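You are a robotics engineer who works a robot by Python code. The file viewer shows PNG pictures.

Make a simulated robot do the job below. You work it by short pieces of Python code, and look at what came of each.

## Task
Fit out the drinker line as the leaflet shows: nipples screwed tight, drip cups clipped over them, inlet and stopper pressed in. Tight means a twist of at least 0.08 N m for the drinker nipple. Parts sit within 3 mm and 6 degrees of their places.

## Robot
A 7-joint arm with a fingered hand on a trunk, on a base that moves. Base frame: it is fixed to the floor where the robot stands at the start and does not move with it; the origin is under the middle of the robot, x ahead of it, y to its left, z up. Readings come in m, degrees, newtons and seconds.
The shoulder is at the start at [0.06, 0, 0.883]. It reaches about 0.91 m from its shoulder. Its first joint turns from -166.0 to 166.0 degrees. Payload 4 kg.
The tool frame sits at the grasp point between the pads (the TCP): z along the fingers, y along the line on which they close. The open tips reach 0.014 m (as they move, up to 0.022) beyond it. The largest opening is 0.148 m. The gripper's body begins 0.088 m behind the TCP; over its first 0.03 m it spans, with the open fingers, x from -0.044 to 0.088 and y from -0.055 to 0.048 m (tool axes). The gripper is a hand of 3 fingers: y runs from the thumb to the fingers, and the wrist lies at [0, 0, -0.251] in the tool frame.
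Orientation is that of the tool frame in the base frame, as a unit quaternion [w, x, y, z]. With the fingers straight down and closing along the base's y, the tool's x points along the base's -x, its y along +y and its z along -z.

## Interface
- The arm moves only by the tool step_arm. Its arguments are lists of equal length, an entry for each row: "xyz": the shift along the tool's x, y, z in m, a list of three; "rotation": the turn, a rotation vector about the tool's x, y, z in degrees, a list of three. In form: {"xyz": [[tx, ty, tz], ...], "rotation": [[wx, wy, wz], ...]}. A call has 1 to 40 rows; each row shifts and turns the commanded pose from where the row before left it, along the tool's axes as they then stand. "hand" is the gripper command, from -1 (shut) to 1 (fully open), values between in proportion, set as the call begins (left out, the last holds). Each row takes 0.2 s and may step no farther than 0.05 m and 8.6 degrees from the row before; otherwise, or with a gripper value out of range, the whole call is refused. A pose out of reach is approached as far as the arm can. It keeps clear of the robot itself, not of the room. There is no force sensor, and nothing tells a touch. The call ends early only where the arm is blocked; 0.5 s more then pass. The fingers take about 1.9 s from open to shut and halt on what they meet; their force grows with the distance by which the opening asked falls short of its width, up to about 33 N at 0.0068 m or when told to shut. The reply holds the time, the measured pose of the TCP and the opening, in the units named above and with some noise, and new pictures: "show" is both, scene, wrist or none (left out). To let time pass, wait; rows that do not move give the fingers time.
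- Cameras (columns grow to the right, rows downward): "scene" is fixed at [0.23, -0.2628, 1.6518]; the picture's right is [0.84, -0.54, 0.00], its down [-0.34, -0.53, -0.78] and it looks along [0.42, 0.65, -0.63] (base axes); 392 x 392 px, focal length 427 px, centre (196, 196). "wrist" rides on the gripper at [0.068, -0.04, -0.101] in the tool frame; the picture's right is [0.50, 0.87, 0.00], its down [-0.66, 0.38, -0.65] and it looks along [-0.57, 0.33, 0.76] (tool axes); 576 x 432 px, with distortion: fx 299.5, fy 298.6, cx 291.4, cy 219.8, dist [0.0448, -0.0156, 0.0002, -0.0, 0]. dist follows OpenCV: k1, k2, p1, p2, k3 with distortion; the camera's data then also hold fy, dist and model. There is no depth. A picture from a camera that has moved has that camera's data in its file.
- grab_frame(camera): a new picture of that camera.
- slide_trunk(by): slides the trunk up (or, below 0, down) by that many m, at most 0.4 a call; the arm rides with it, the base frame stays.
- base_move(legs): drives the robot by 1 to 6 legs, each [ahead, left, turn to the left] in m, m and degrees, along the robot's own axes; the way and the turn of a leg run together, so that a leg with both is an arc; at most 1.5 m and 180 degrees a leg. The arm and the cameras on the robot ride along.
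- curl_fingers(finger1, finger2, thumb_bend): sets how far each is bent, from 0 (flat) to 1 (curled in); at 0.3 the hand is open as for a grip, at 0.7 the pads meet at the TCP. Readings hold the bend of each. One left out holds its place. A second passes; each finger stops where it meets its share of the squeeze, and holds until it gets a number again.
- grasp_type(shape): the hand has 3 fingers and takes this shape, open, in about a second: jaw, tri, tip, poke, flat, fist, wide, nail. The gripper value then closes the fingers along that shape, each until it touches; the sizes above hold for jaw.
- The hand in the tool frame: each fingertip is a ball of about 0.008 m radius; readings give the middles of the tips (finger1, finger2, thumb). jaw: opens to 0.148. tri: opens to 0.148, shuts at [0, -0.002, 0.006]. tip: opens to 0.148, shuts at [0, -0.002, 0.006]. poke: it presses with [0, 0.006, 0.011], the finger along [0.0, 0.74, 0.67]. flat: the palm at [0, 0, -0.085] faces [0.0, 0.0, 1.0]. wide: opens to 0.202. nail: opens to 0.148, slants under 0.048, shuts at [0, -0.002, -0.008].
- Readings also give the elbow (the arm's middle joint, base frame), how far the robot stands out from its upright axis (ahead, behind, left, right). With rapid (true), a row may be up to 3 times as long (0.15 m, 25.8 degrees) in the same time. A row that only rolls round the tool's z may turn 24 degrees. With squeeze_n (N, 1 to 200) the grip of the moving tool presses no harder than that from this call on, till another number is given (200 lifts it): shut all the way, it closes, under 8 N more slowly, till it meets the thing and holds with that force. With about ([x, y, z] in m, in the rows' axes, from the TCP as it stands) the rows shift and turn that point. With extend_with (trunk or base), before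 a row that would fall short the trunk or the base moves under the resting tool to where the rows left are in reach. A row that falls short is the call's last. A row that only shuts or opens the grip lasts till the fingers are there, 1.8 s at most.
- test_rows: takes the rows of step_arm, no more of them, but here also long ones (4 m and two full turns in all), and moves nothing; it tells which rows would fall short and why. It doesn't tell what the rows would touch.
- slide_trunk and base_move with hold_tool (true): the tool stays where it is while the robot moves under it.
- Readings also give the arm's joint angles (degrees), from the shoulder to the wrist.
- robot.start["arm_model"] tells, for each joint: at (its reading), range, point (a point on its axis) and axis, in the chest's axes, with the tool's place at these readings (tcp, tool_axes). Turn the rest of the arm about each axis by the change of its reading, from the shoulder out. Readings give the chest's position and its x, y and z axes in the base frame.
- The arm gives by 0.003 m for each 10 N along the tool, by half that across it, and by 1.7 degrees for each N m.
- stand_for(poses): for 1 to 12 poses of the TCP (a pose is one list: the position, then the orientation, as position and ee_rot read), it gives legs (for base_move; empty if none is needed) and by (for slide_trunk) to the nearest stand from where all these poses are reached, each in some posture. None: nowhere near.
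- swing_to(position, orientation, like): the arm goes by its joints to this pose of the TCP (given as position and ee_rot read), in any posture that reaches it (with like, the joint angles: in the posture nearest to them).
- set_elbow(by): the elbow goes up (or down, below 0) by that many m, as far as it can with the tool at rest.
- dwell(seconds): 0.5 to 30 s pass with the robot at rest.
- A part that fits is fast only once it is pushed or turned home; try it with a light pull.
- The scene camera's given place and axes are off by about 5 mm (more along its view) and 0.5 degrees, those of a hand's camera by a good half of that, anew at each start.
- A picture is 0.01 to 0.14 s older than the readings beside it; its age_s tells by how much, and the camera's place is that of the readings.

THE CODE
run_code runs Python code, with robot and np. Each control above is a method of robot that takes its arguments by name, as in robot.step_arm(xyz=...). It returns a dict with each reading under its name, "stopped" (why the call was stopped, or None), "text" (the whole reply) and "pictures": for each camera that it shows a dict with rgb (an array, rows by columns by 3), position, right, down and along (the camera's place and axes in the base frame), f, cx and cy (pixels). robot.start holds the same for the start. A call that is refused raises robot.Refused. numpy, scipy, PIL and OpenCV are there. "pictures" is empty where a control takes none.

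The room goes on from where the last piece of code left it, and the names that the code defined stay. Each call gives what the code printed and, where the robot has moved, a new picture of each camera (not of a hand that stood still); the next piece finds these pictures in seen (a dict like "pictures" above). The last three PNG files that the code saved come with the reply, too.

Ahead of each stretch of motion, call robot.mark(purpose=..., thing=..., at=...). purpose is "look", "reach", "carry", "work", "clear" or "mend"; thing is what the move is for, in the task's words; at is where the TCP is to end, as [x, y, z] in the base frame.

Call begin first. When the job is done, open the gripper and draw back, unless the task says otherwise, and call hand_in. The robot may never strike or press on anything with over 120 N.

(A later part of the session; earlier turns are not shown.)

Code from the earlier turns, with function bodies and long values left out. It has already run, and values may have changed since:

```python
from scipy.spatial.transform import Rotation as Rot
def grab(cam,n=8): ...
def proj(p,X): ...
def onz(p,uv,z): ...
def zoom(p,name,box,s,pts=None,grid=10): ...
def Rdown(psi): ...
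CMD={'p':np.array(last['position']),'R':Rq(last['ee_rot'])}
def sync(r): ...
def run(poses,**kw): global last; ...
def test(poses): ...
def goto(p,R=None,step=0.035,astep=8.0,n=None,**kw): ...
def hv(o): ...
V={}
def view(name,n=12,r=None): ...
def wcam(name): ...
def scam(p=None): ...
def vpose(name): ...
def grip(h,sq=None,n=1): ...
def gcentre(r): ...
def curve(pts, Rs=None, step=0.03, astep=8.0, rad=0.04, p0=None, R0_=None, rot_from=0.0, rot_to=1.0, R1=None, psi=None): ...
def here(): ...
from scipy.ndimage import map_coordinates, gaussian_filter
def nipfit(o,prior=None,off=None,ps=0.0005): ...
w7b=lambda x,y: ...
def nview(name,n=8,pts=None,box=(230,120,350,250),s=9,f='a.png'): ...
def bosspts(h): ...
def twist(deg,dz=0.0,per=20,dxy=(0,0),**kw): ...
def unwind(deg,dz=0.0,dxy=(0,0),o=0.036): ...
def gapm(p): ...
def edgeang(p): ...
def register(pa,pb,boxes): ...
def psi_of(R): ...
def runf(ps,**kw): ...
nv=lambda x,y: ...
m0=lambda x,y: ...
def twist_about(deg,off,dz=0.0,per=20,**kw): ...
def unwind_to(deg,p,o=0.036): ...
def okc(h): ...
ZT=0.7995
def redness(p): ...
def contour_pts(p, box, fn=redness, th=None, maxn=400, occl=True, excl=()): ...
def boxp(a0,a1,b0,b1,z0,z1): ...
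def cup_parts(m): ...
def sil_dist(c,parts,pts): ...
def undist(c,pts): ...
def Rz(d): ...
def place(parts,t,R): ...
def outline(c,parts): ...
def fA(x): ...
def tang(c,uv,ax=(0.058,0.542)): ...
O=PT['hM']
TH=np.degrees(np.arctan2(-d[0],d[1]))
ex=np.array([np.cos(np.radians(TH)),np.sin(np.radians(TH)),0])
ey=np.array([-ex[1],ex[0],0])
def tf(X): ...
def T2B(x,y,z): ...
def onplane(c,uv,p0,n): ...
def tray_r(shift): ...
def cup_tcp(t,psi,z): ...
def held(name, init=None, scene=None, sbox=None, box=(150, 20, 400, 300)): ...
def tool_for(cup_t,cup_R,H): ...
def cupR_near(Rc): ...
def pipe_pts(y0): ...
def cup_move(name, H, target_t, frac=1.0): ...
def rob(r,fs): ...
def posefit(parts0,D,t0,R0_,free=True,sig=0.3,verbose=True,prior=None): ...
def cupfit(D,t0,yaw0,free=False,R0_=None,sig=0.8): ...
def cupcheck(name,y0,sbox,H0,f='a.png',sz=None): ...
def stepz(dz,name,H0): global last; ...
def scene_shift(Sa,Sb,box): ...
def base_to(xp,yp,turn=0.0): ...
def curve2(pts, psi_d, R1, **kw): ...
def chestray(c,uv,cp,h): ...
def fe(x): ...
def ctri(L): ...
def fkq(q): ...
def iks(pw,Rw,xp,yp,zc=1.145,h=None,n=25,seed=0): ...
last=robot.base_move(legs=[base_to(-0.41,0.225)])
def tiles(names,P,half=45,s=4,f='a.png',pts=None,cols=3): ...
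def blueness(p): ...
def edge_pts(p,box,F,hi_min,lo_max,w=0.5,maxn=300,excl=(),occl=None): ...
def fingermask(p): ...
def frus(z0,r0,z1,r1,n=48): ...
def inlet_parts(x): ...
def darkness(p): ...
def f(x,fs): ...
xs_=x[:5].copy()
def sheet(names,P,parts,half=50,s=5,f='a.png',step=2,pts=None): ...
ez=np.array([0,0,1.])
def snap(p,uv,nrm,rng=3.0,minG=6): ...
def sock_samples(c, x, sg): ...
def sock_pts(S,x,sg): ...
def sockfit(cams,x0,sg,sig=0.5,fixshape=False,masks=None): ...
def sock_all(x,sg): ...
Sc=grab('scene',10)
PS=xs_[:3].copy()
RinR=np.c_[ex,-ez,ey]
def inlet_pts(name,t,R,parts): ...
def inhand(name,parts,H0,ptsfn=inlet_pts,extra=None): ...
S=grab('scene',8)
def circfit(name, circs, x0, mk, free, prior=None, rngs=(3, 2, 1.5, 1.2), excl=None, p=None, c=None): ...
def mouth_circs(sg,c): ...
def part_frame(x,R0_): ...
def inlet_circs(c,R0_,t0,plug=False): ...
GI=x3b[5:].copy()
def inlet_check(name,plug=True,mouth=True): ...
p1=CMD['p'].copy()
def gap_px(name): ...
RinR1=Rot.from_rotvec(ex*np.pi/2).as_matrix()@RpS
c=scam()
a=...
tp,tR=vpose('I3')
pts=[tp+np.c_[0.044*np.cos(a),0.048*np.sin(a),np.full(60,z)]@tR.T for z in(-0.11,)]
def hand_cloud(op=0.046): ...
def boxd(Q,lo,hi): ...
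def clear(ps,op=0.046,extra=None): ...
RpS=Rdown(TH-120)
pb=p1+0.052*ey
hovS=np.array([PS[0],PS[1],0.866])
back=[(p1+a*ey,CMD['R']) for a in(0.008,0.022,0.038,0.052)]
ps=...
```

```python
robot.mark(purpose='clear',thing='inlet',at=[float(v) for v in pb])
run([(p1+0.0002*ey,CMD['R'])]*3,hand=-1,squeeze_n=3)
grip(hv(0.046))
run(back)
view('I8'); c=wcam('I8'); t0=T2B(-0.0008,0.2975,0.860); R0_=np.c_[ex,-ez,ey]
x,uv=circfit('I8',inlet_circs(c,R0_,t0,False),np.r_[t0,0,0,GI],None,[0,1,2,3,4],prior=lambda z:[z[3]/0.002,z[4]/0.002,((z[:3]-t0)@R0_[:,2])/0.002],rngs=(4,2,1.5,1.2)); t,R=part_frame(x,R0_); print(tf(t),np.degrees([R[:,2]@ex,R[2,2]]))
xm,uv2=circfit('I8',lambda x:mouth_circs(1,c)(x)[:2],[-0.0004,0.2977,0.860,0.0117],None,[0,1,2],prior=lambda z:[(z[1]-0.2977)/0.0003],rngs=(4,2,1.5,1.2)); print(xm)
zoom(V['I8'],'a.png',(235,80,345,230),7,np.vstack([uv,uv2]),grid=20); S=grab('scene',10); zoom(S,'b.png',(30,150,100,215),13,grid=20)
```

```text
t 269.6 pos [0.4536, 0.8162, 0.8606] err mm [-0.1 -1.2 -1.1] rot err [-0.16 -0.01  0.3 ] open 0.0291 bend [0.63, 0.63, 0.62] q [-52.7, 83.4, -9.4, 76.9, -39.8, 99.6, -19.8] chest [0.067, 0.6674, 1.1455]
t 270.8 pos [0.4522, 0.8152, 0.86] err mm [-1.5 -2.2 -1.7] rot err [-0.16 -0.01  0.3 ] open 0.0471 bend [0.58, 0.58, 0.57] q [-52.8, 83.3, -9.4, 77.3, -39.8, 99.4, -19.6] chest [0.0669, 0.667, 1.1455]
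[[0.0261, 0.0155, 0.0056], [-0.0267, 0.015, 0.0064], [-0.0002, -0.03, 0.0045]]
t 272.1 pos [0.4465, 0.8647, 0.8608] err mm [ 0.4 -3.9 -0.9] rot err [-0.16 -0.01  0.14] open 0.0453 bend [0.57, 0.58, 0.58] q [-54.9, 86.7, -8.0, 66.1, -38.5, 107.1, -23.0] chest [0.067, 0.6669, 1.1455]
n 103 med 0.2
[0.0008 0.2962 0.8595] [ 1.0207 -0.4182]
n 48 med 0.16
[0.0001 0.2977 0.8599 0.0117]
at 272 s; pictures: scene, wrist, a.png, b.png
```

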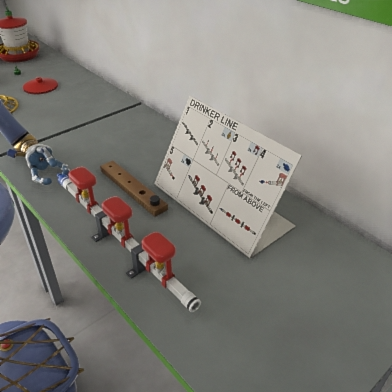

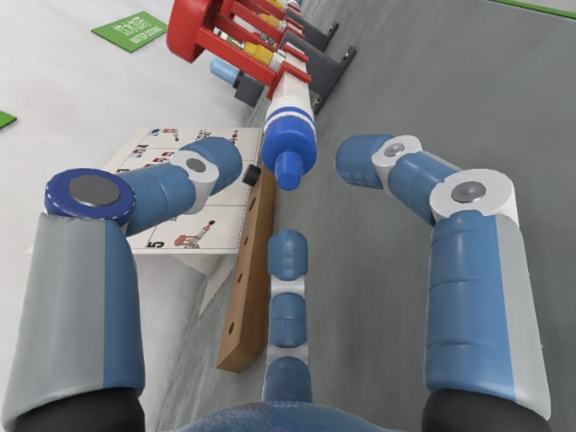

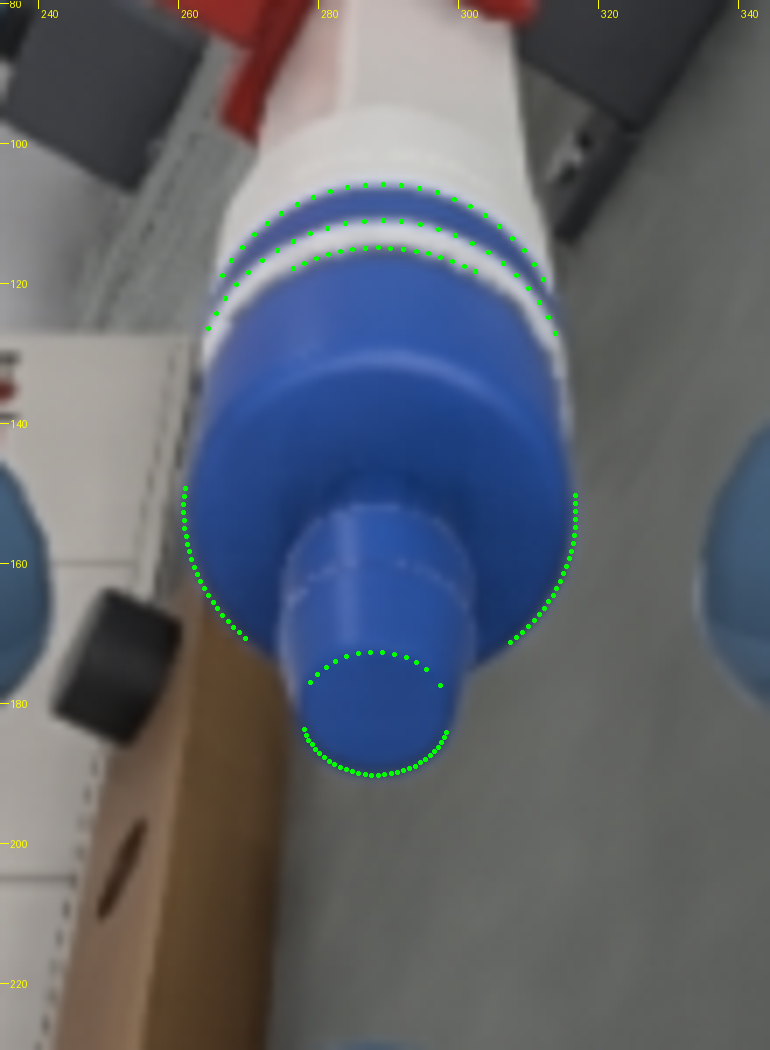

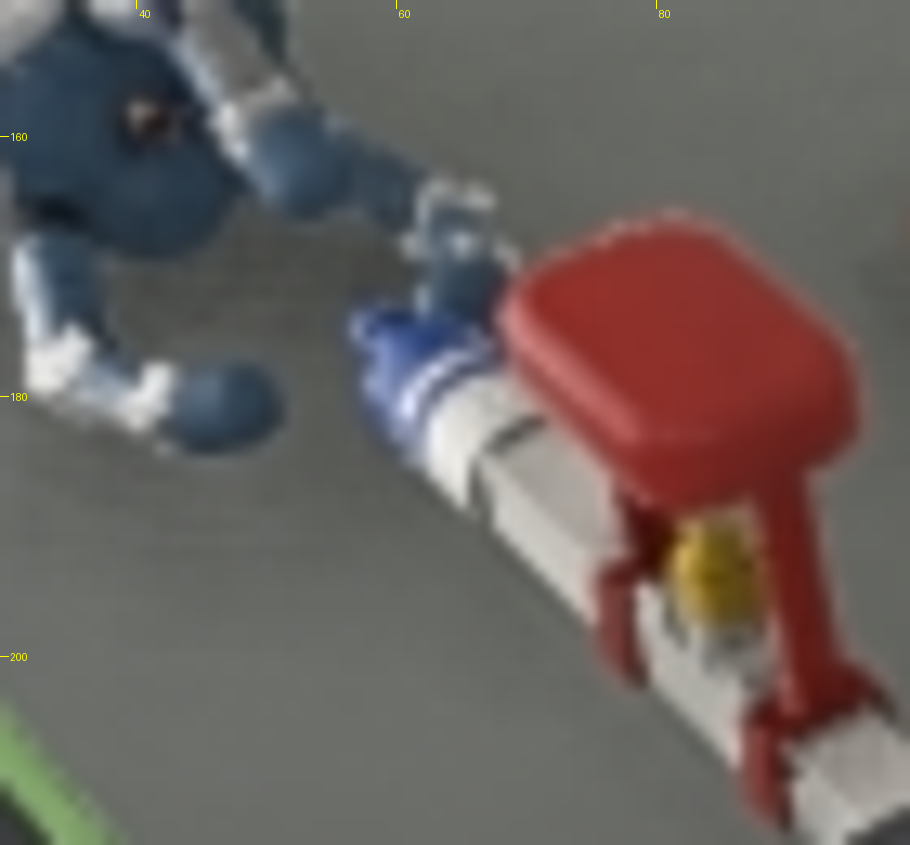

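```python
robot.mark(purpose='reach',thing='stopper',at=[float(PS[0]),float(PS[1]),0.837])
run(ps,squeeze_n=30); print(last['fingertips'])
SP=[frus(0,xs_[3],xs_[4]-0.0005,xs_[3])]
def stop_pts(name,t,R,parts):
    c=wcam(name); uv=proj(c,np.vstack(place(parts,t,R))); box=(*(uv.min(0)-10),*(uv.max(0)+10))
    return edge_pts(V[name],box,darkness(V[name]),0.7,0.1,occl=fingermask(V[name]),maxn=400)
PS=np.array([PS[0],PS[1],0.8208])
view('P0'); q=stop_pts('P0',PS,np.eye(3),SP); c=wcam('P0')
t,R=posefit(SP,[(c,q)],PS,np.eye(3),free=False); PSm=t.copy()
tp,tR=vpose('P0'); print('stopper - tcp',np.round((t-tp)*1e3,1),gcentre(last))
zoom(V['P0'],'a.png',(220,100,360,240),6,np.vstack([outline(c,place(SP,t,R))[::2]]),grid=20)
```

```text
t 276.7 pos [0.6556, 0.6116, 0.8681] err mm [-0.8  1.   2.1] rot err [-0.32  0.06  0.09] open 0.0453 bend [0.57, 0.58, 0.58] q [6.1, 51.7, -12.0, 85.7, 13.2, 43.9, 5.7] chest [0.0674, 0.6665, 1.146]
[[0.0284, 0.0154, 0.0065], [-0.0267, 0.015, 0.0064], [0.0003, -0.0322, 0.0057]]
fit [0.6561 0.6115 0.8208] yaw 0.5 up [0. 0. 1.] med res 0.13 [-0. -0.]
stopper - tcp [  0.6   0.3 -46.9] [ 0.001  -0.0005  0.0317]
at 277 s; pictures: scene, wrist, a.png
```

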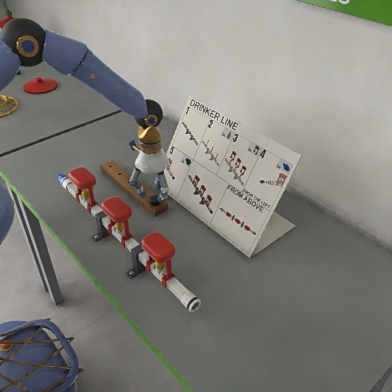

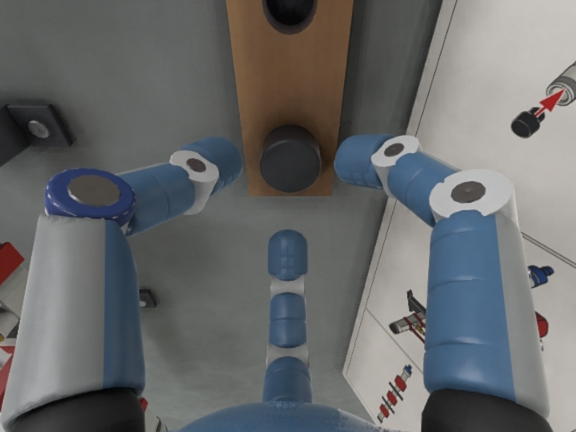

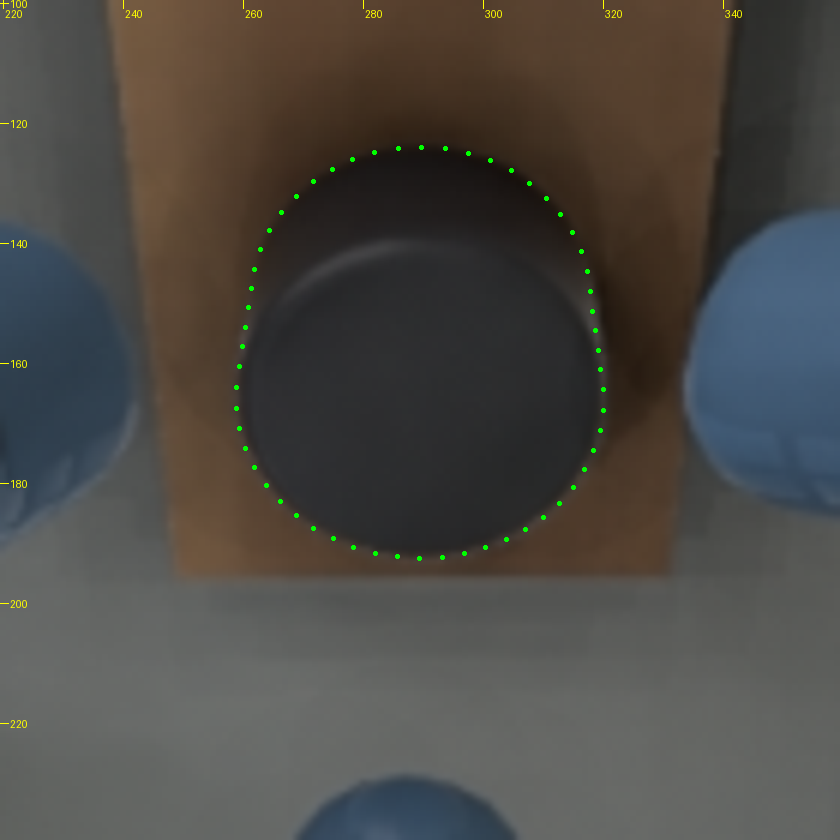

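```python
tg=CMD['p']+np.array([0.0003,0.0004,0]); tg[2]=0.8366
goto(tg,n=4)
view('P1'); q=stop_pts('P1',PSm,np.eye(3),SP); c=wcam('P1')
t,R=posefit(SP,[(c,q)],PSm,np.eye(3),free=False); t1=t.copy()
tp,tR=vpose('P1'); print('stopper - tcp',np.round((t-tp)*1e3,1),gcentre(last))
zoom(V['P1'],'a.png',(220,120,360,260),6,np.vstack([outline(c,place(SP,t,R))[::2]]),grid=20)
```

```text
t 277.7 pos [0.6576, 0.6099, 0.8367] err mm [ 0.9 -1.1  0.1] rot err [-0.41 -0.    0.09] open 0.0453 bend [0.57, 0.58, 0.58] q [6.6, 55.3, -11.3, 84.7, 13.6, 41.2, 5.3] chest [0.0676, 0.6665, 1.146]
fit [0.6569 0.6116 0.8208] yaw -2.9 up [-0.  0.  1.] med res 0.16 [-0. -0.]
stopper - tcp [ -0.7   1.3 -16.5] [ 0.001  -0.0005  0.0317]
at 278 s; pictures: scene, wrist, a.png
```

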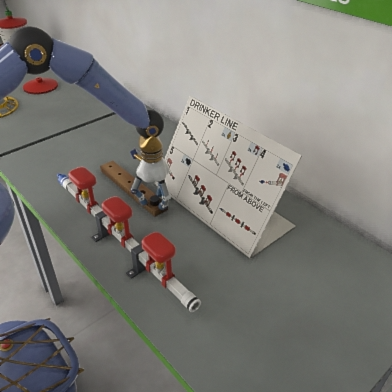

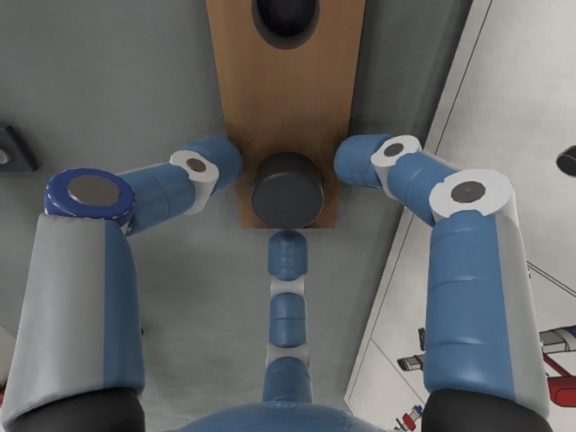

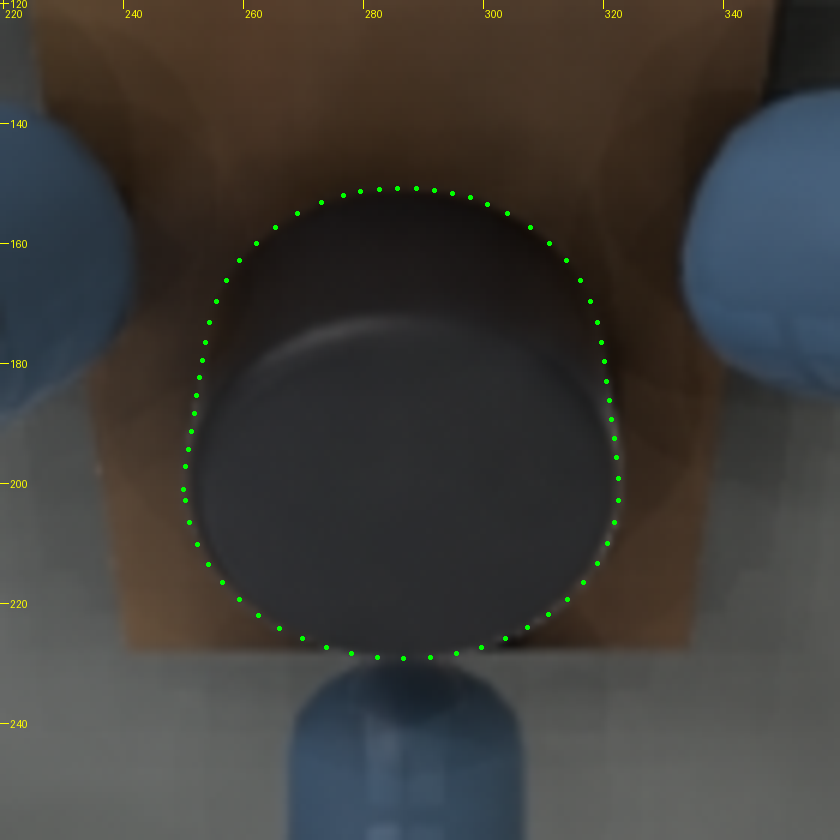

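```python
tg=CMD['p']+np.array([-0.0004,0.0008,0])
run([(tg,CMD['R'])]*5,hand=-1,squeeze_n=30); print(last['fingertips'],gcentre(last))
def stop_circs(c,R0_,t0,plug=False):
    v=np.array(c['position'])-t0; a0=np.arctan2(v@R0_[:,1],v@R0_[:,0]); A=lambda lo,hi,n:a0+np.radians(np.linspace(lo,hi,n))
    def circs(x):
        t,R=part_frame(x,R0_); a,b,z=R.T; g=x[5:]
        out=[(t+z*g[0],a,b,g[1],A(-28,28,20)),(t+z*g[2],a,b,g[3],np.r_[A(85,150,26),A(-150,-85,26)])]
        if plug: out.append((t-z*g[4],a,b,g[5],A(-40,40,20)))
        return out
    return circs
c1=wcam('P1'); x1,uv1=circfit('P1',stop_circs(c1,np.eye(3),t1),np.r_[t1,0,0,0,0.0153,0.016,0.0153,0.017,0.0096],None,[0,1,6,7,8],prior=lambda z:[(z[6]-z[8])/0.0001]); print(x1); GS=x1[5:].copy()
def stop_check(name,H0,plug=True,show=True):
    view(name); c=wcam(name); tp,tR=vpose(name); t0,R0_=tp+tR@H0[0],tR@H0[1]
    x,uv=circfit(name,stop_circs(c,R0_,t0,plug),np.r_[t0,0,0,GS],None,[0,1,2,3,4],prior=lambda z:[z[3]/0.001,z[4]/0.001,((z[:3]-t0)@R0_[:,2])/0.001],rngs=(5,3,1.5,1.2))
    t,R=part_frame(x,R0_); print('in tool',np.round(tR.T@(t-tp)*1e3,2),'axis',np.round(np.degrees(-(tR.T@R)[:2,2]),2),'flange',tf(t),'tip',tf(t-R[:,2]*0.018),'axis X,z',np.round(np.degrees([R[:,2]@ex,R[2,2]]),2))
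    if show: zoom(V[name],'a.png',(235,110,345,250),7,uv,grid=20)
    return (tR.T@(t-tp),tR.T@R),(t,R),uv
HS,Wp,uv=stop_check('P2',(np.array([0,0,0.0153]),np.diag([1.,-1,-1])),plug=False)
```

```text
t 279.1 pos [0.6577, 0.612, 0.8361] err mm [ 1.4  0.2 -0.5] rot err [-0.32  0.06  0.09] open 0.0258 bend [0.63, 0.64, 0.64] q [6.5, 55.3, -11.2, 85.0, 13.7, 41.0, 5.4] chest [0.0674, 0.6665, 1.1459]
[[0.0182, 0.0111, 0.0052], [-0.0178, 0.0101, 0.0048], [-0.0001, -0.0177, 0.0054]] [0.0005 0.0021 0.0198]
n 70 med 0.1
[0.6568 0.6119 0.8208 0.     0.     0.     0.0149 0.0175 0.0149 0.017  0.0096]
n 70 med 0.12
in tool [ 0.45  1.18 15.23] axis [-0.09 -0.05] flange [0.1715 0.079  0.821 ] tip [0.1715 0.0789 0.803 ] axis X,z [ 0.11 57.29]
at 279 s; pictures: scene, wrist, a.png
```

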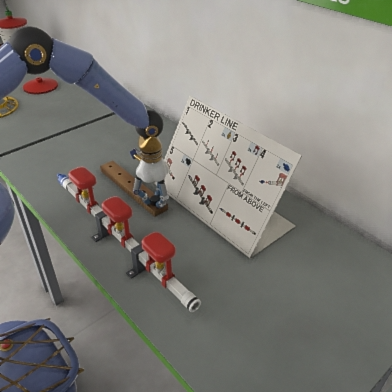

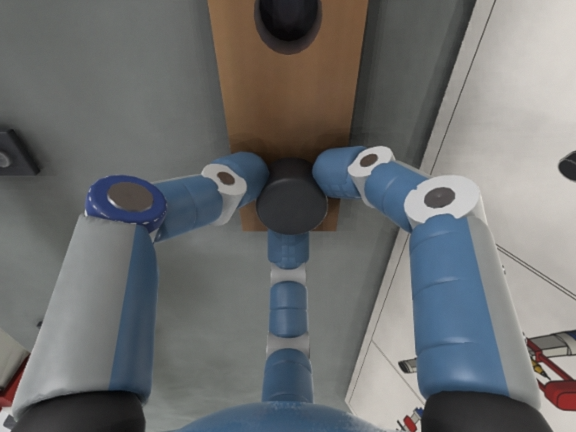

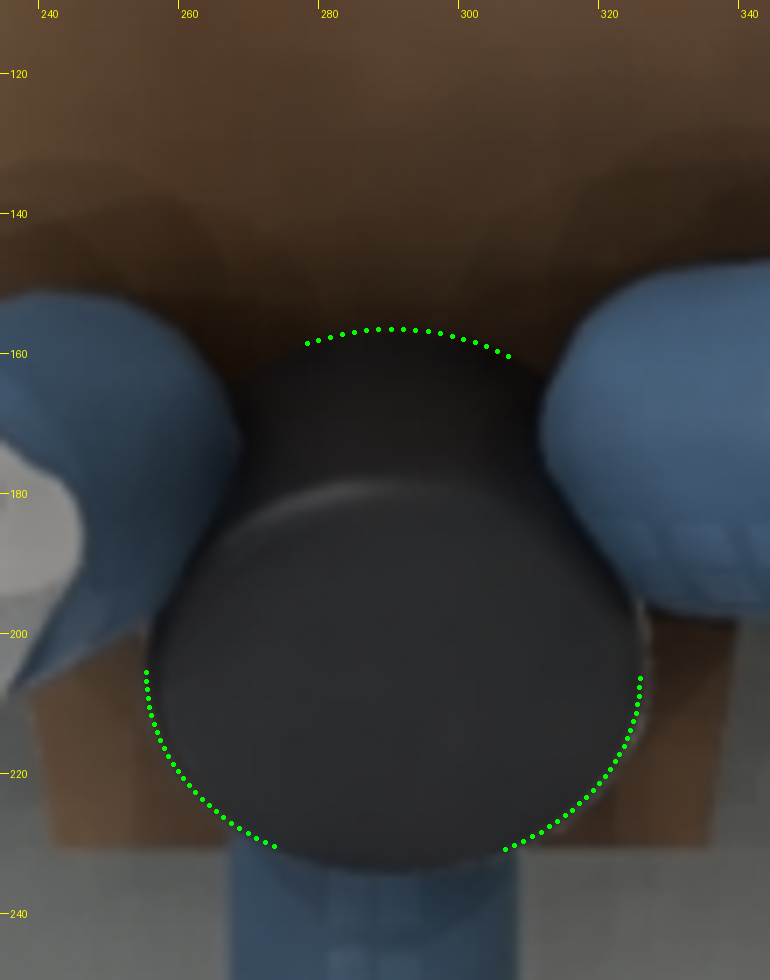

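```python
p0=CMD['p'].copy()
robot.mark(purpose='carry',thing='stopper',at=[float(v) for v in T2B(0,-0.352,0.864)])
lift=[(p0+[0,0,z]-ex*a,CMD['R']) for z,a in((0.004,0),(0.012,0),(0.024,0),(0.04,0.002),(0.058,0.008),(0.072,0.016))]
run(lift); print(last['fingertips'],last['robot x, y, heading'])
HS,Wp,uv=stop_check('P3',HS,plug=True)
leg=base_to(-0.403,-0.223); print(leg)
```

```text
t 280.7 pos [0.6409, 0.6091, 0.9073] err mm [ 0.5 -0.3 -1.3] rot err [-0.35 -0.1   0.03] open 0.0266 bend [0.63, 0.64, 0.64] q [4.8, 45.0, -13.9, 90.5, 13.2, 45.9, 4.8] chest [0.0678, 0.6672, 1.1443]
[[0.0182, 0.0111, 0.0052], [-0.0182, 0.0111, 0.0048], [-0.0001, -0.0177, 0.0054]] [0.0691, 0.6693, 7.5]
n 92 med 0.16
in tool [ 0.58  1.62 14.7 ] axis [-0.78  0.26] flange [0.155  0.0795 0.8932] tip [0.155  0.0791 0.8752] axis X,z [ 0.09 57.28]
[0.007414951218252597, -0.4462471800355531, 0.0]
at 281 s; pictures: scene, wrist, a.png
```

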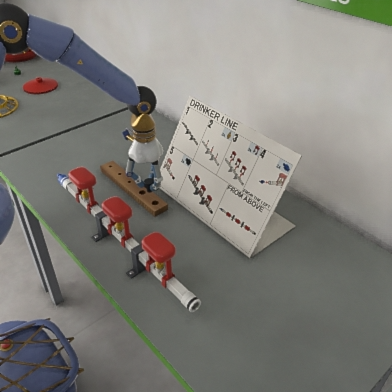

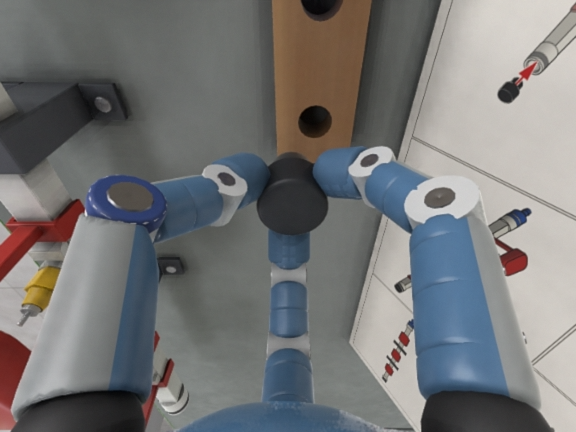

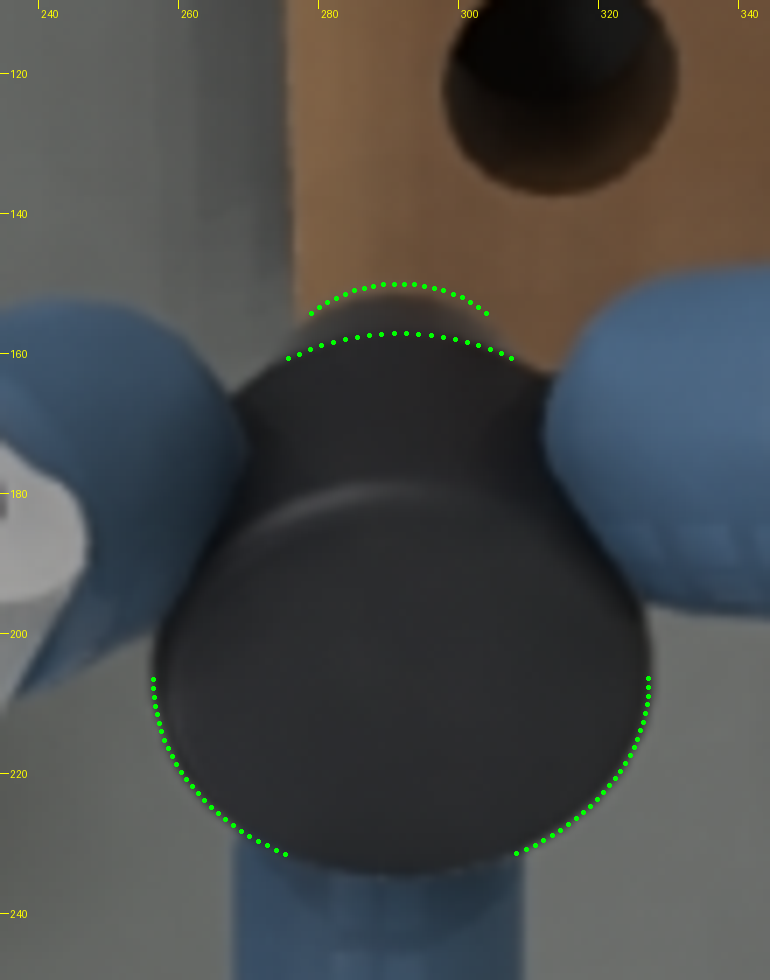

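```python
last=robot.base_move(legs=[leg]); sync(last); print(last['stopped'],last['robot x, y, heading'],tf(np.array([*last['robot x, y, heading'][:2],0])),tf(CMD['p']),psi_of(CMD['R']))
p0=CMD['p'].copy(); off=RinR@np.array([HS[0][0],HS[0][1],0]); pre=T2B(-0.0006,-0.350,0.8625)-off
ps=curve([T2B(0.08,-0.372,0.915),T2B(0.0,-0.368,0.895),pre],R1=RinR,rad=[0.05,0.03],rot_from=0.0,rot_to=0.78,step=0.03,astep=8.0)
print(len(ps),tf(pre)); clear(ps,op=0.03,extra=[[0,0,0.025,0.012]]); test(ps)
```

```text
None [0.1317, 0.2377, 7.8] [-0.4045 -0.2128  0.    ] [ 0.1557 -0.346   0.9081] -110.77693779547376
16 [-0.0012 -0.35    0.8641]
   X      Y      z    cups   pipe   barb   leaf  table
[[ 0.146 -0.349  0.909  0.123  0.103  0.59   0.126  0.073]
 [ 0.135 -0.353  0.91   0.124  0.1    0.608  0.137  0.074]
 [ 0.125 -0.356  0.911  0.127  0.098  0.626  0.148  0.076]
 [ 0.115 -0.36   0.912  0.131  0.094  0.638  0.159  0.078]
 [ 0.105 -0.363  0.912  0.135  0.088  0.642  0.17   0.08 ]
 [ 0.094 -0.366  0.912  0.138  0.08   0.642  0.18   0.082]
 [ 0.084 -0.368  0.912  0.137  0.072  0.641  0.19   0.083]
 [ 0.073 -0.369  0.911  0.133  0.064  0.639  0.199  0.085]
 [ 0.062 -0.37   0.91   0.13   0.057  0.638  0.207  0.082]
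 [ 0.052 -0.37   0.908  0.127  0.051  0.636  0.214  0.076]
 [ 0.041 -0.37   0.905  0.125  0.046  0.634  0.221  0.071]
 [ 0.031 -0.37   0.903  0.123  0.042  0.632  0.227  0.066]
 [ 0.021 -0.369  0.9    0.122  0.039  0.631  0.233  0.06 ]
 [ 0.008 -0.367  0.894  0.12   0.035  0.628  0.237  0.044]
 [-0.001 -0.357  0.876  0.11   0.022  0.618  0.23   0.026]
 [-0.001 -0.35   0.864  0.103  0.015  0.611  0.222  0.015]]
every row is in reach
fingertips at the last pose, as now bent (base frame): [[0.567, 0.169, 0.853], [0.532, 0.163, 0.853], [0.55, 0.166, 0.882]]
at 284 s; pictures: scene, wrist
```

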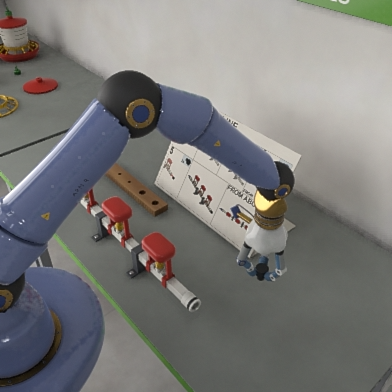

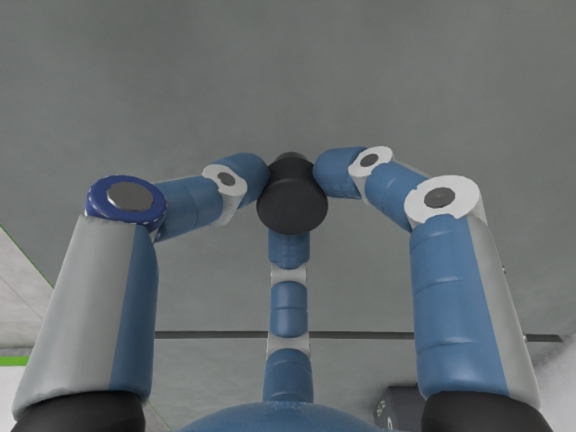

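```python
view('P4'); bx=tf(onz(wcam('P4'),(388,388),ZT)); print('box corner',bx)
if bx[1]<-0.72 or bx[0]>0.28:
    robot.mark(purpose='carry',thing='stopper',at=[float(v) for v in pre])
    run(ps); print(last['fingertips'],tf(np.array(last['elbow'])))
    HS,Wp,uv=stop_check('P5',HS,plug=True,show=False); c=wcam('P5')
    for sig in (0.0001,0.01):
        xm,uv2=circfit('P5',mouth_circs(-1,c),[-0.0006,0.2982,0.8596,0.0117],None,[0,1,2],prior=lambda z:[(z[1]-0.2982)/sig],rngs=(4,3,2,1.2)); print(xm)
    zoom(V['P5'],'a.png',(240,95,345,245),7,np.vstack([uv,uv2]),grid=20); S=grab('scene',8); zoom(S,'b.png',(160,260,290,392),8,grid=20)
```

```text
box corner [ 0.3351 -0.8477  0.7995]
t 287.3 pos [0.5497, 0.1618, 0.8622] err mm [-1.1  0.5 -1.9] rot err [-0.15 -0.17 -0.19] open 0.0264 bend [0.63, 0.64, 0.64] q [53.4, 86.1, 8.5, 67.3, 38.1, 106.2, 22.9] chest [0.1315, 0.2407, 1.1452]
[[0.0182, 0.0111, 0.0052], [-0.0167, 0.0106, 0.0051], [0.0002, -0.0174, 0.0054]] [-0.1414 -0.4806  1.1321]
n 92 med 0.13
in tool [ 0.65  1.83 14.8 ] axis [-1.44  0.36] flange [-0.0012 -0.3347  0.8601] tip [-0.0016 -0.3167  0.8599] axis X,z [1.26 0.55]
n 117 med 0.22
[-0.0005  0.2982  0.8601  0.0117]
n 117 med 0.21
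[-0.0004  0.2984  0.8601  0.0117]
at 287 s; pictures: scene, wrist, a.png, b.png
```

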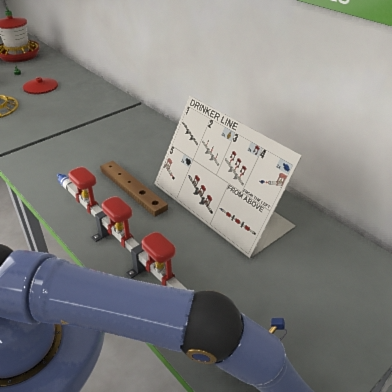

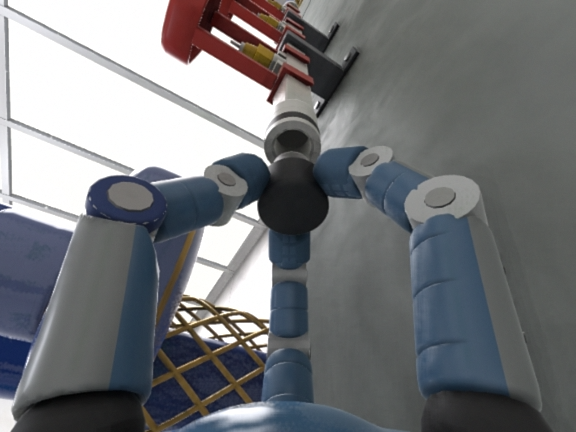

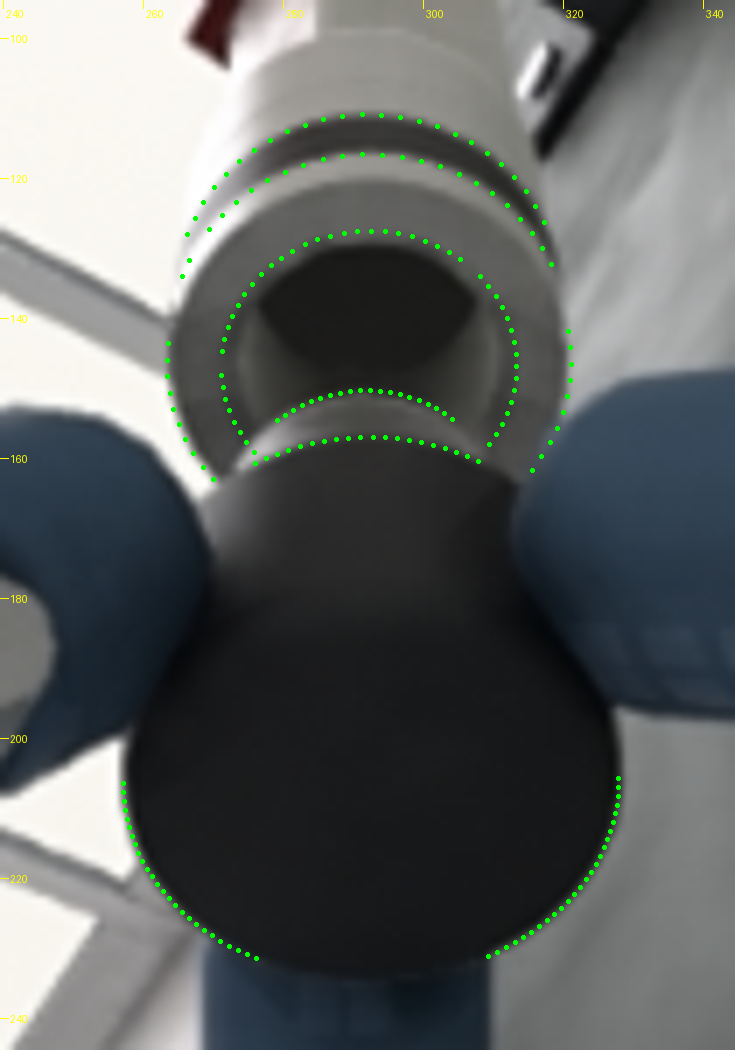

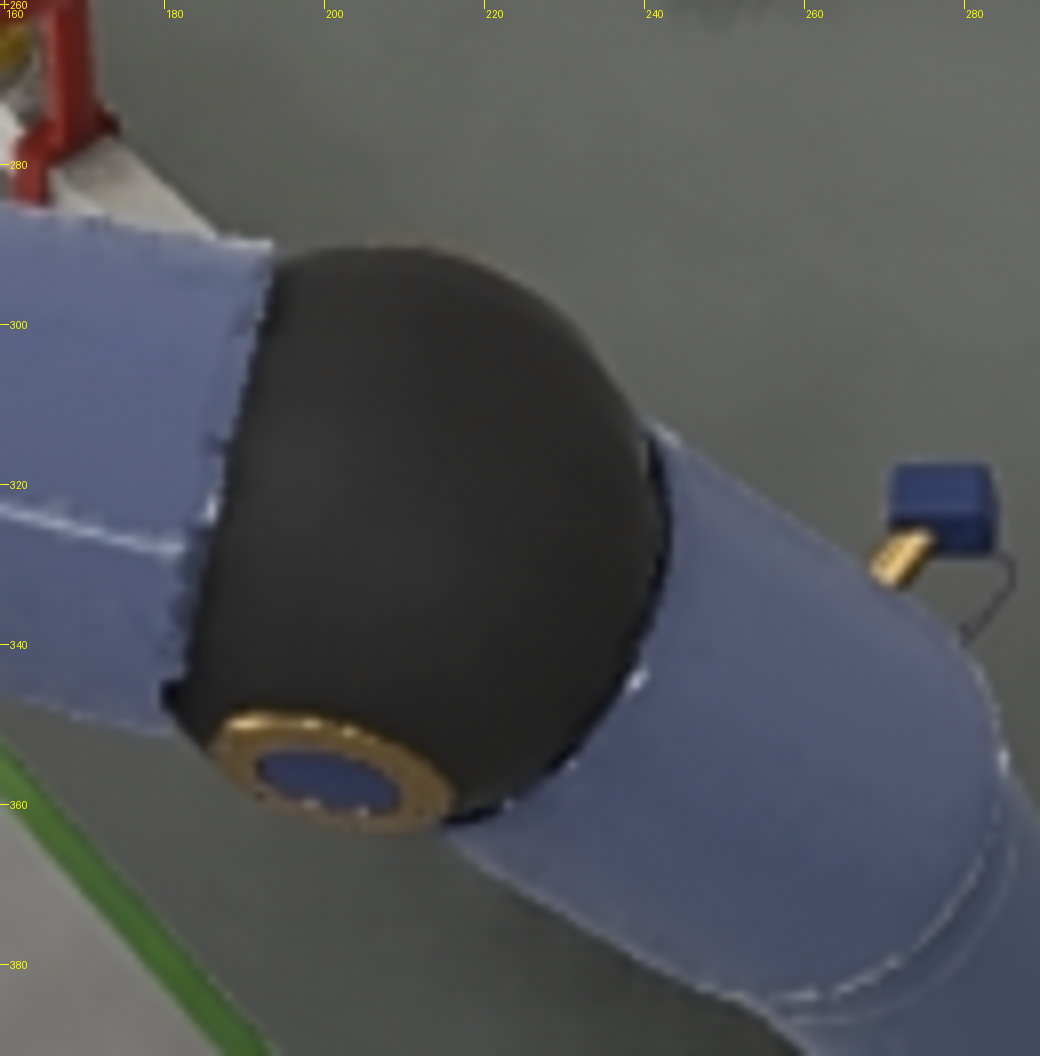

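```python
def sock_check(name,mouth=True,uv=None):
    c=wcam(name); mc=mouth_circs(-1,c)
    xm,uv2=circfit(name,lambda x:mc(x)[:2]+([(lambda k:(k[0],k[1],k[2],k[3],k[4][12:-12]))(mc(x)[3])] if mouth else []),[-0.0005,0.2982,0.8601,0.0117],None,[0,1,2],prior=lambda z:[(z[1]-0.2982)/0.0003],rngs=(3,2,1.5,1.2)); print('mouth',xm[:3])
    zoom(V[name],'a.png',(240,100,345,245),7,np.vstack([uv,uv2]),grid=20); print(last['fingertips'],'err along Y',(np.array(last['position'])-CMD['p'])@ey); return xm
d=0.001*ex+0.0002*ez; p0=CMD['p'].copy()
robot.mark(purpose='carry',thing='stopper',at=[float(v) for v in p0+d+0.0145*ey])
run([(p0+d*a+0.0145*ey*b,CMD['R']) for a,b in((0.5,0.3),(0.9,0.7),(1,1))])
HS,Wp,uv=stop_check('P6',HS,plug=True,show=False); xm=sock_check('P6',uv=uv)
```

```text
t 288.3 pos [0.5491, 0.1753, 0.8637] err mm [-0.6 -0.5 -0.6] rot err [-0.15 -0.17 -0.19] open 0.0264 bend [0.63, 0.64, 0.64] q [52.7, 84.8, 8.9, 70.8, 38.5, 103.9, 22.0] chest [0.1314, 0.2407, 1.1452]
n 92 med 0.1
in tool [ 0.64  1.79 14.77] axis [-1.83  0.32] flange [ 0.     -0.321   0.8615] tip [-0.0005 -0.303   0.8613] axis X,z [1.66 0.51]
n 75 med 0.18
mouth [-0.0009  0.2982  0.8601]
[[0.0182, 0.0111, 0.0052], [-0.0167, 0.0106, 0.0051], [0.0002, -0.0174, 0.0054]] err along Y -0.0004469495528962187
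at 288 s; pictures: scene, wrist, a.png
```

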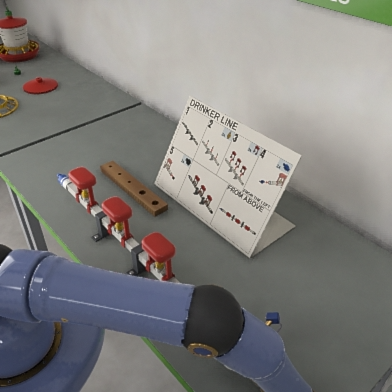

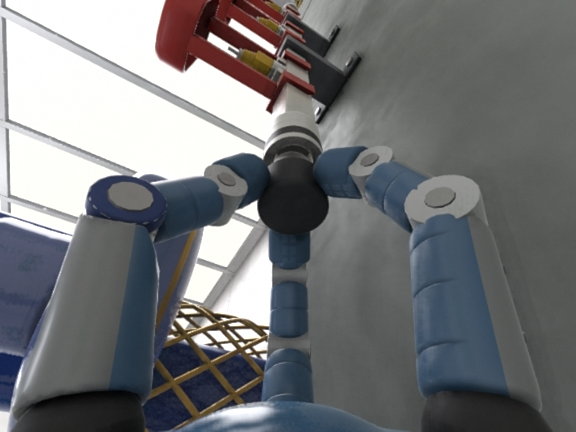

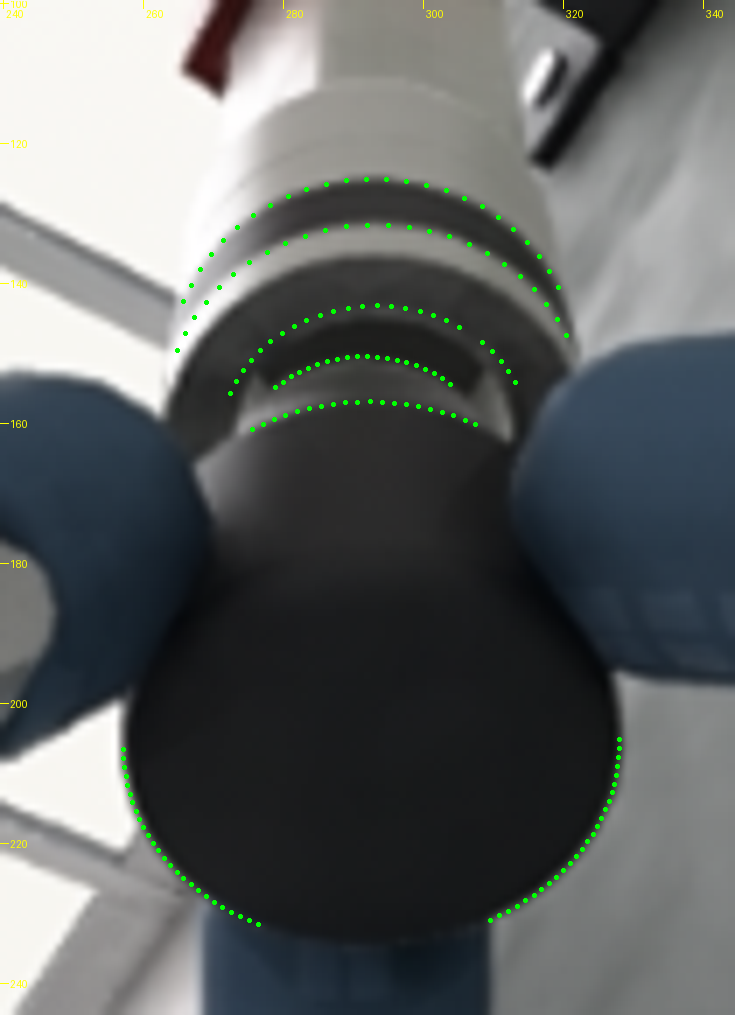

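```python
p0=CMD['p'].copy(); d=-0.0004*ex-0.0009*ez
robot.mark(purpose='work',thing='stopper',at=[float(v) for v in p0+d+0.0228*ey])
run([(p0+d+a*ey,CMD['R']) for a in(0.002,0.005,0.008,0.012,0.016,0.020,0.023,0.0255)])
HS,Wp,uv=stop_check('P7',HS,plug=False,show=False); xm=sock_check('P7',mouth=False,uv=uv)
```

```text
t 290.2 pos [0.5462, 0.1986, 0.8614] err mm [ 0.7 -2.4 -2. ] rot err [-0.23 -0.18 -0.35] open 0.0266 bend [0.63, 0.64, 0.64] q [51.8, 83.3, 9.5, 75.7, 39.1, 100.2, 20.4] chest [0.1317, 0.2407, 1.1453]
n 72 med 0.08
in tool [ 1.67  1.1  13.44] axis [-1.82  0.33] flange [ 0.0013 -0.2995  0.8606] tip [ 0.0008 -0.2815  0.8604] axis X,z [1.48 0.63]
n 42 med 0.13
mouth [0.0003 0.2982 0.8599]
[[0.0182, 0.0111, 0.0052], [-0.017, 0.0109, 0.0041], [0.0002, -0.0174, 0.0054]] err along Y -0.0024738557958970914
at 290 s; pictures: scene, wrist, a.png
```

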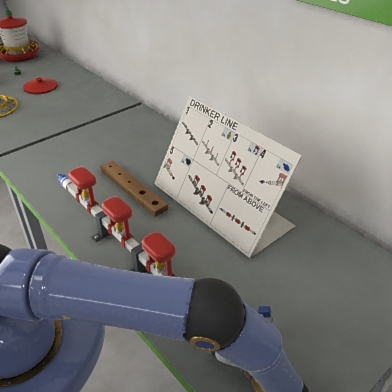

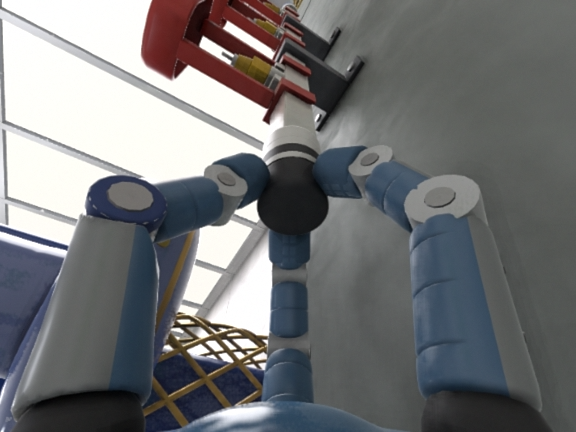

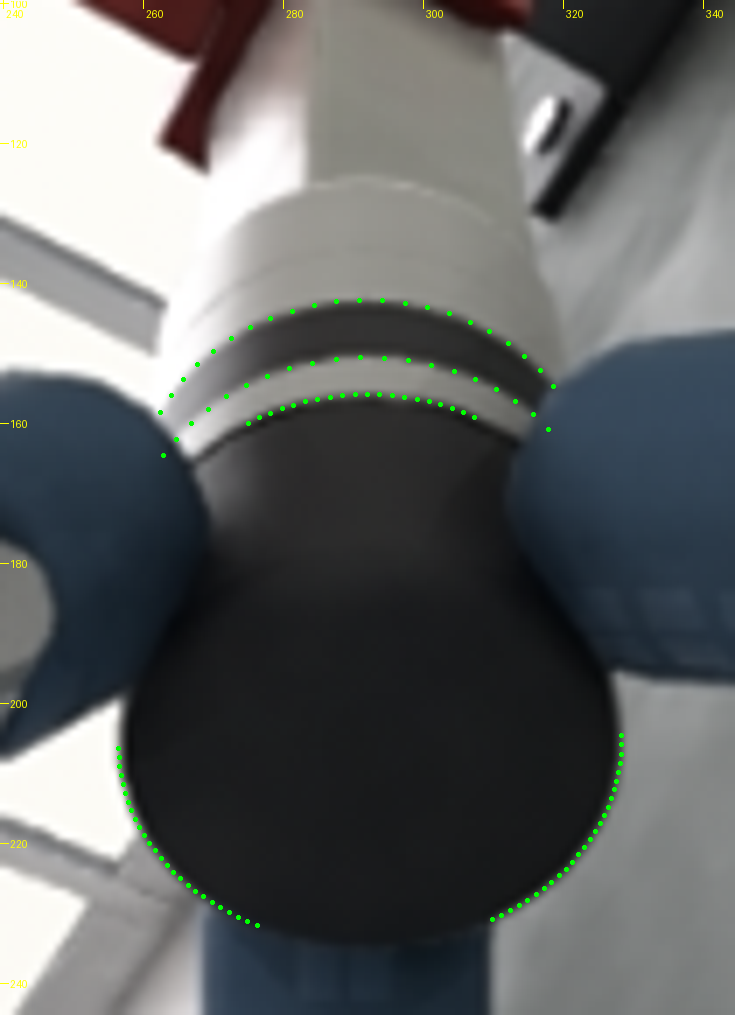

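```python
p1=CMD['p'].copy()
run([(p1+a*ey,CMD['R']) for a in(0.002,0.004,0.0055)])
HS_,Wp,uv=stop_check('P8',HS,plug=False,show=False); xm=sock_check('P8',mouth=False,uv=uv)
def prof(name,v0=135,v1=245):
    g=V[name]['rgb'].astype(float)[v0:v1,288:295].mean((1,2)); s=np.linspace(0,v1-v0-1,(v1-v0-1)*20+1); gi=map_coordinates(g,[s],order=3); d=np.abs(np.gradient(gi,s))
    from scipy.signal import find_peaks
    k,_=find_peaks(d,height=8); return np.round(v0+s[k],2)
for n in('P6','P7','P8'): print(n,prof(n),tf(V[n]['tp']))
```

```text
t 291.3 pos [0.546, 0.1991, 0.8616] err mm [ 1.3 -7.3 -1.8] rot err [-0.48 -0.12 -0.43] open 0.0268 bend [0.63, 0.64, 0.64] q [51.8, 83.0, 9.5, 76.3, 39.2, 99.8, 20.2] chest [0.1316, 0.2384, 1.1456]
n 72 med 0.08
in tool [ 1.82  1.22 12.87] axis [-1.8   0.37] flange [ 0.0013 -0.2996  0.8606] tip [ 0.0008 -0.2816  0.8603] axis X,z [1.36 0.84]
n 43 med 0.14
mouth [0.0002 0.2982 0.8599]
[[0.0182, 0.0111, 0.0052], [-0.017, 0.0109, 0.0041], [0.0002, -0.0174, 0.0054]] err along Y -0.007449868295775167
P6 [135.9  143.35 145.15 150.6  156.95 234.4 ] [-0.0008 -0.3359  0.8637]
P7 [141.15 142.55 150.45 155.8  234.55] [-0.0003 -0.3125  0.8614]
P8 [143.35 151.35 152.85 156.5  235.45] [-0.0004 -0.3119  0.8616]
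at 291 s; pictures: scene, wrist, a.png
```

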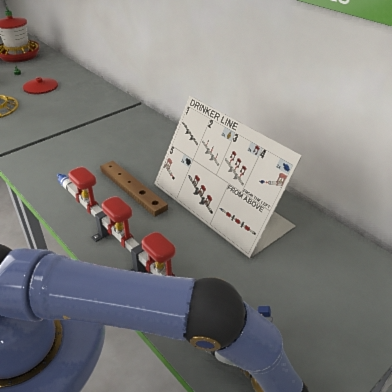

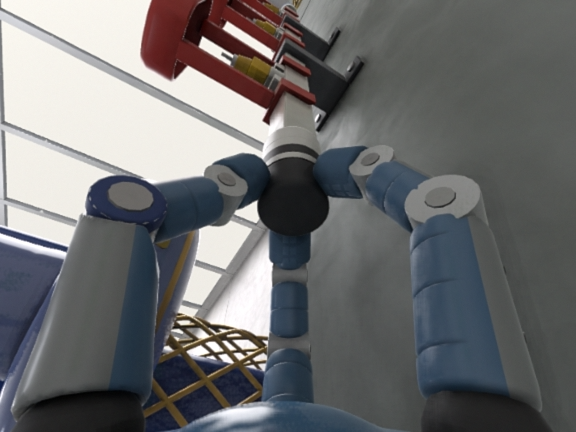

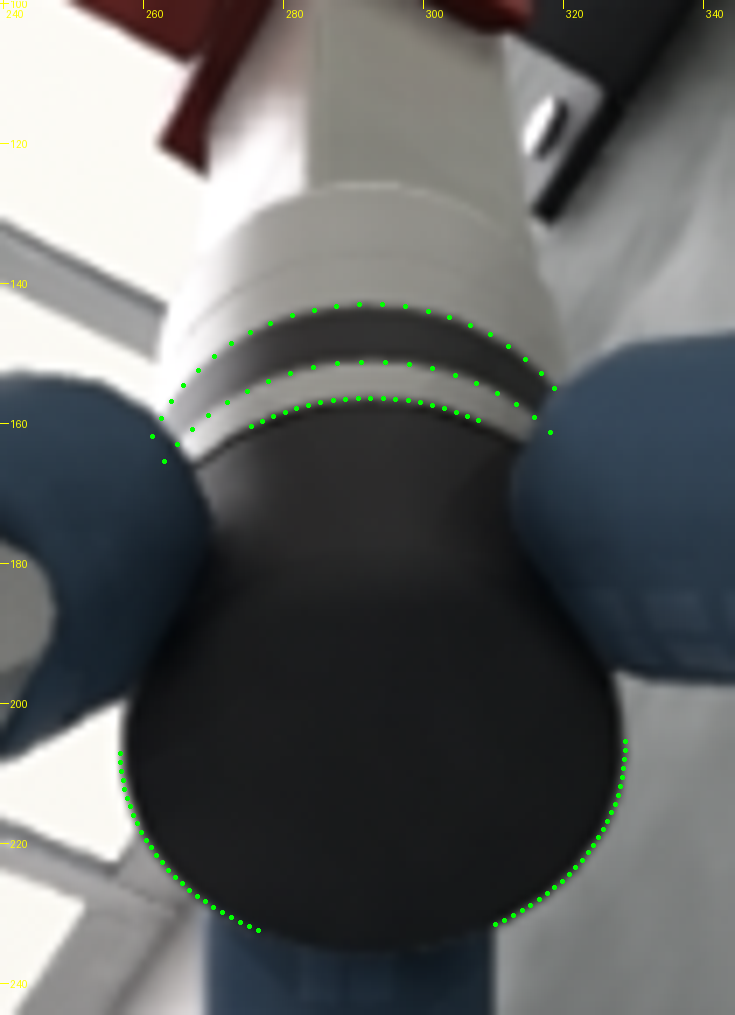

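```python
run([(p1+a*ey,CMD['R']) for a in(0.0015,-0.002,-0.0048)])
HS_,Wp,uv=stop_check('P9',HS,plug=False,show=False); xm=sock_check('P9',mouth=False,uv=uv)
for n in('P7','P8','P9'): print(n,prof(n),tf(V[n]['tp']))
```

```text
t 292.4 pos [0.5462, 0.1983, 0.8613] err mm [-0.   2.  -2.1] rot err [-0.15 -0.17 -0.35] open 0.0266 bend [0.63, 0.64, 0.64] q [51.9, 83.5, 9.4, 75.4, 39.1, 100.5, 20.4] chest [0.1316, 0.2407, 1.1449]
n 72 med 0.08
in tool [ 1.83  0.95 13.57] axis [-1.8   0.37] flange [ 0.0013 -0.2997  0.8606] tip [ 0.0009 -0.2817  0.8604] axis X,z [1.49 0.6 ]
n 44 med 0.12
mouth [0.0002 0.2982 0.86  ]
[[0.0182, 0.0111, 0.0052], [-0.017, 0.0109, 0.0041], [0.0004, -0.0181, 0.0052]] err along Y 0.0020294100918556083
P7 [141.15 142.55 150.45 155.8  234.55] [-0.0003 -0.3125  0.8614]
P8 [143.35 151.35 152.85 156.5  235.45] [-0.0004 -0.3119  0.8616]
P9 [142.   150.1  155.55 157.5 ] [-0.0003 -0.3128  0.8613]
at 292 s; pictures: scene, wrist, a.png
```

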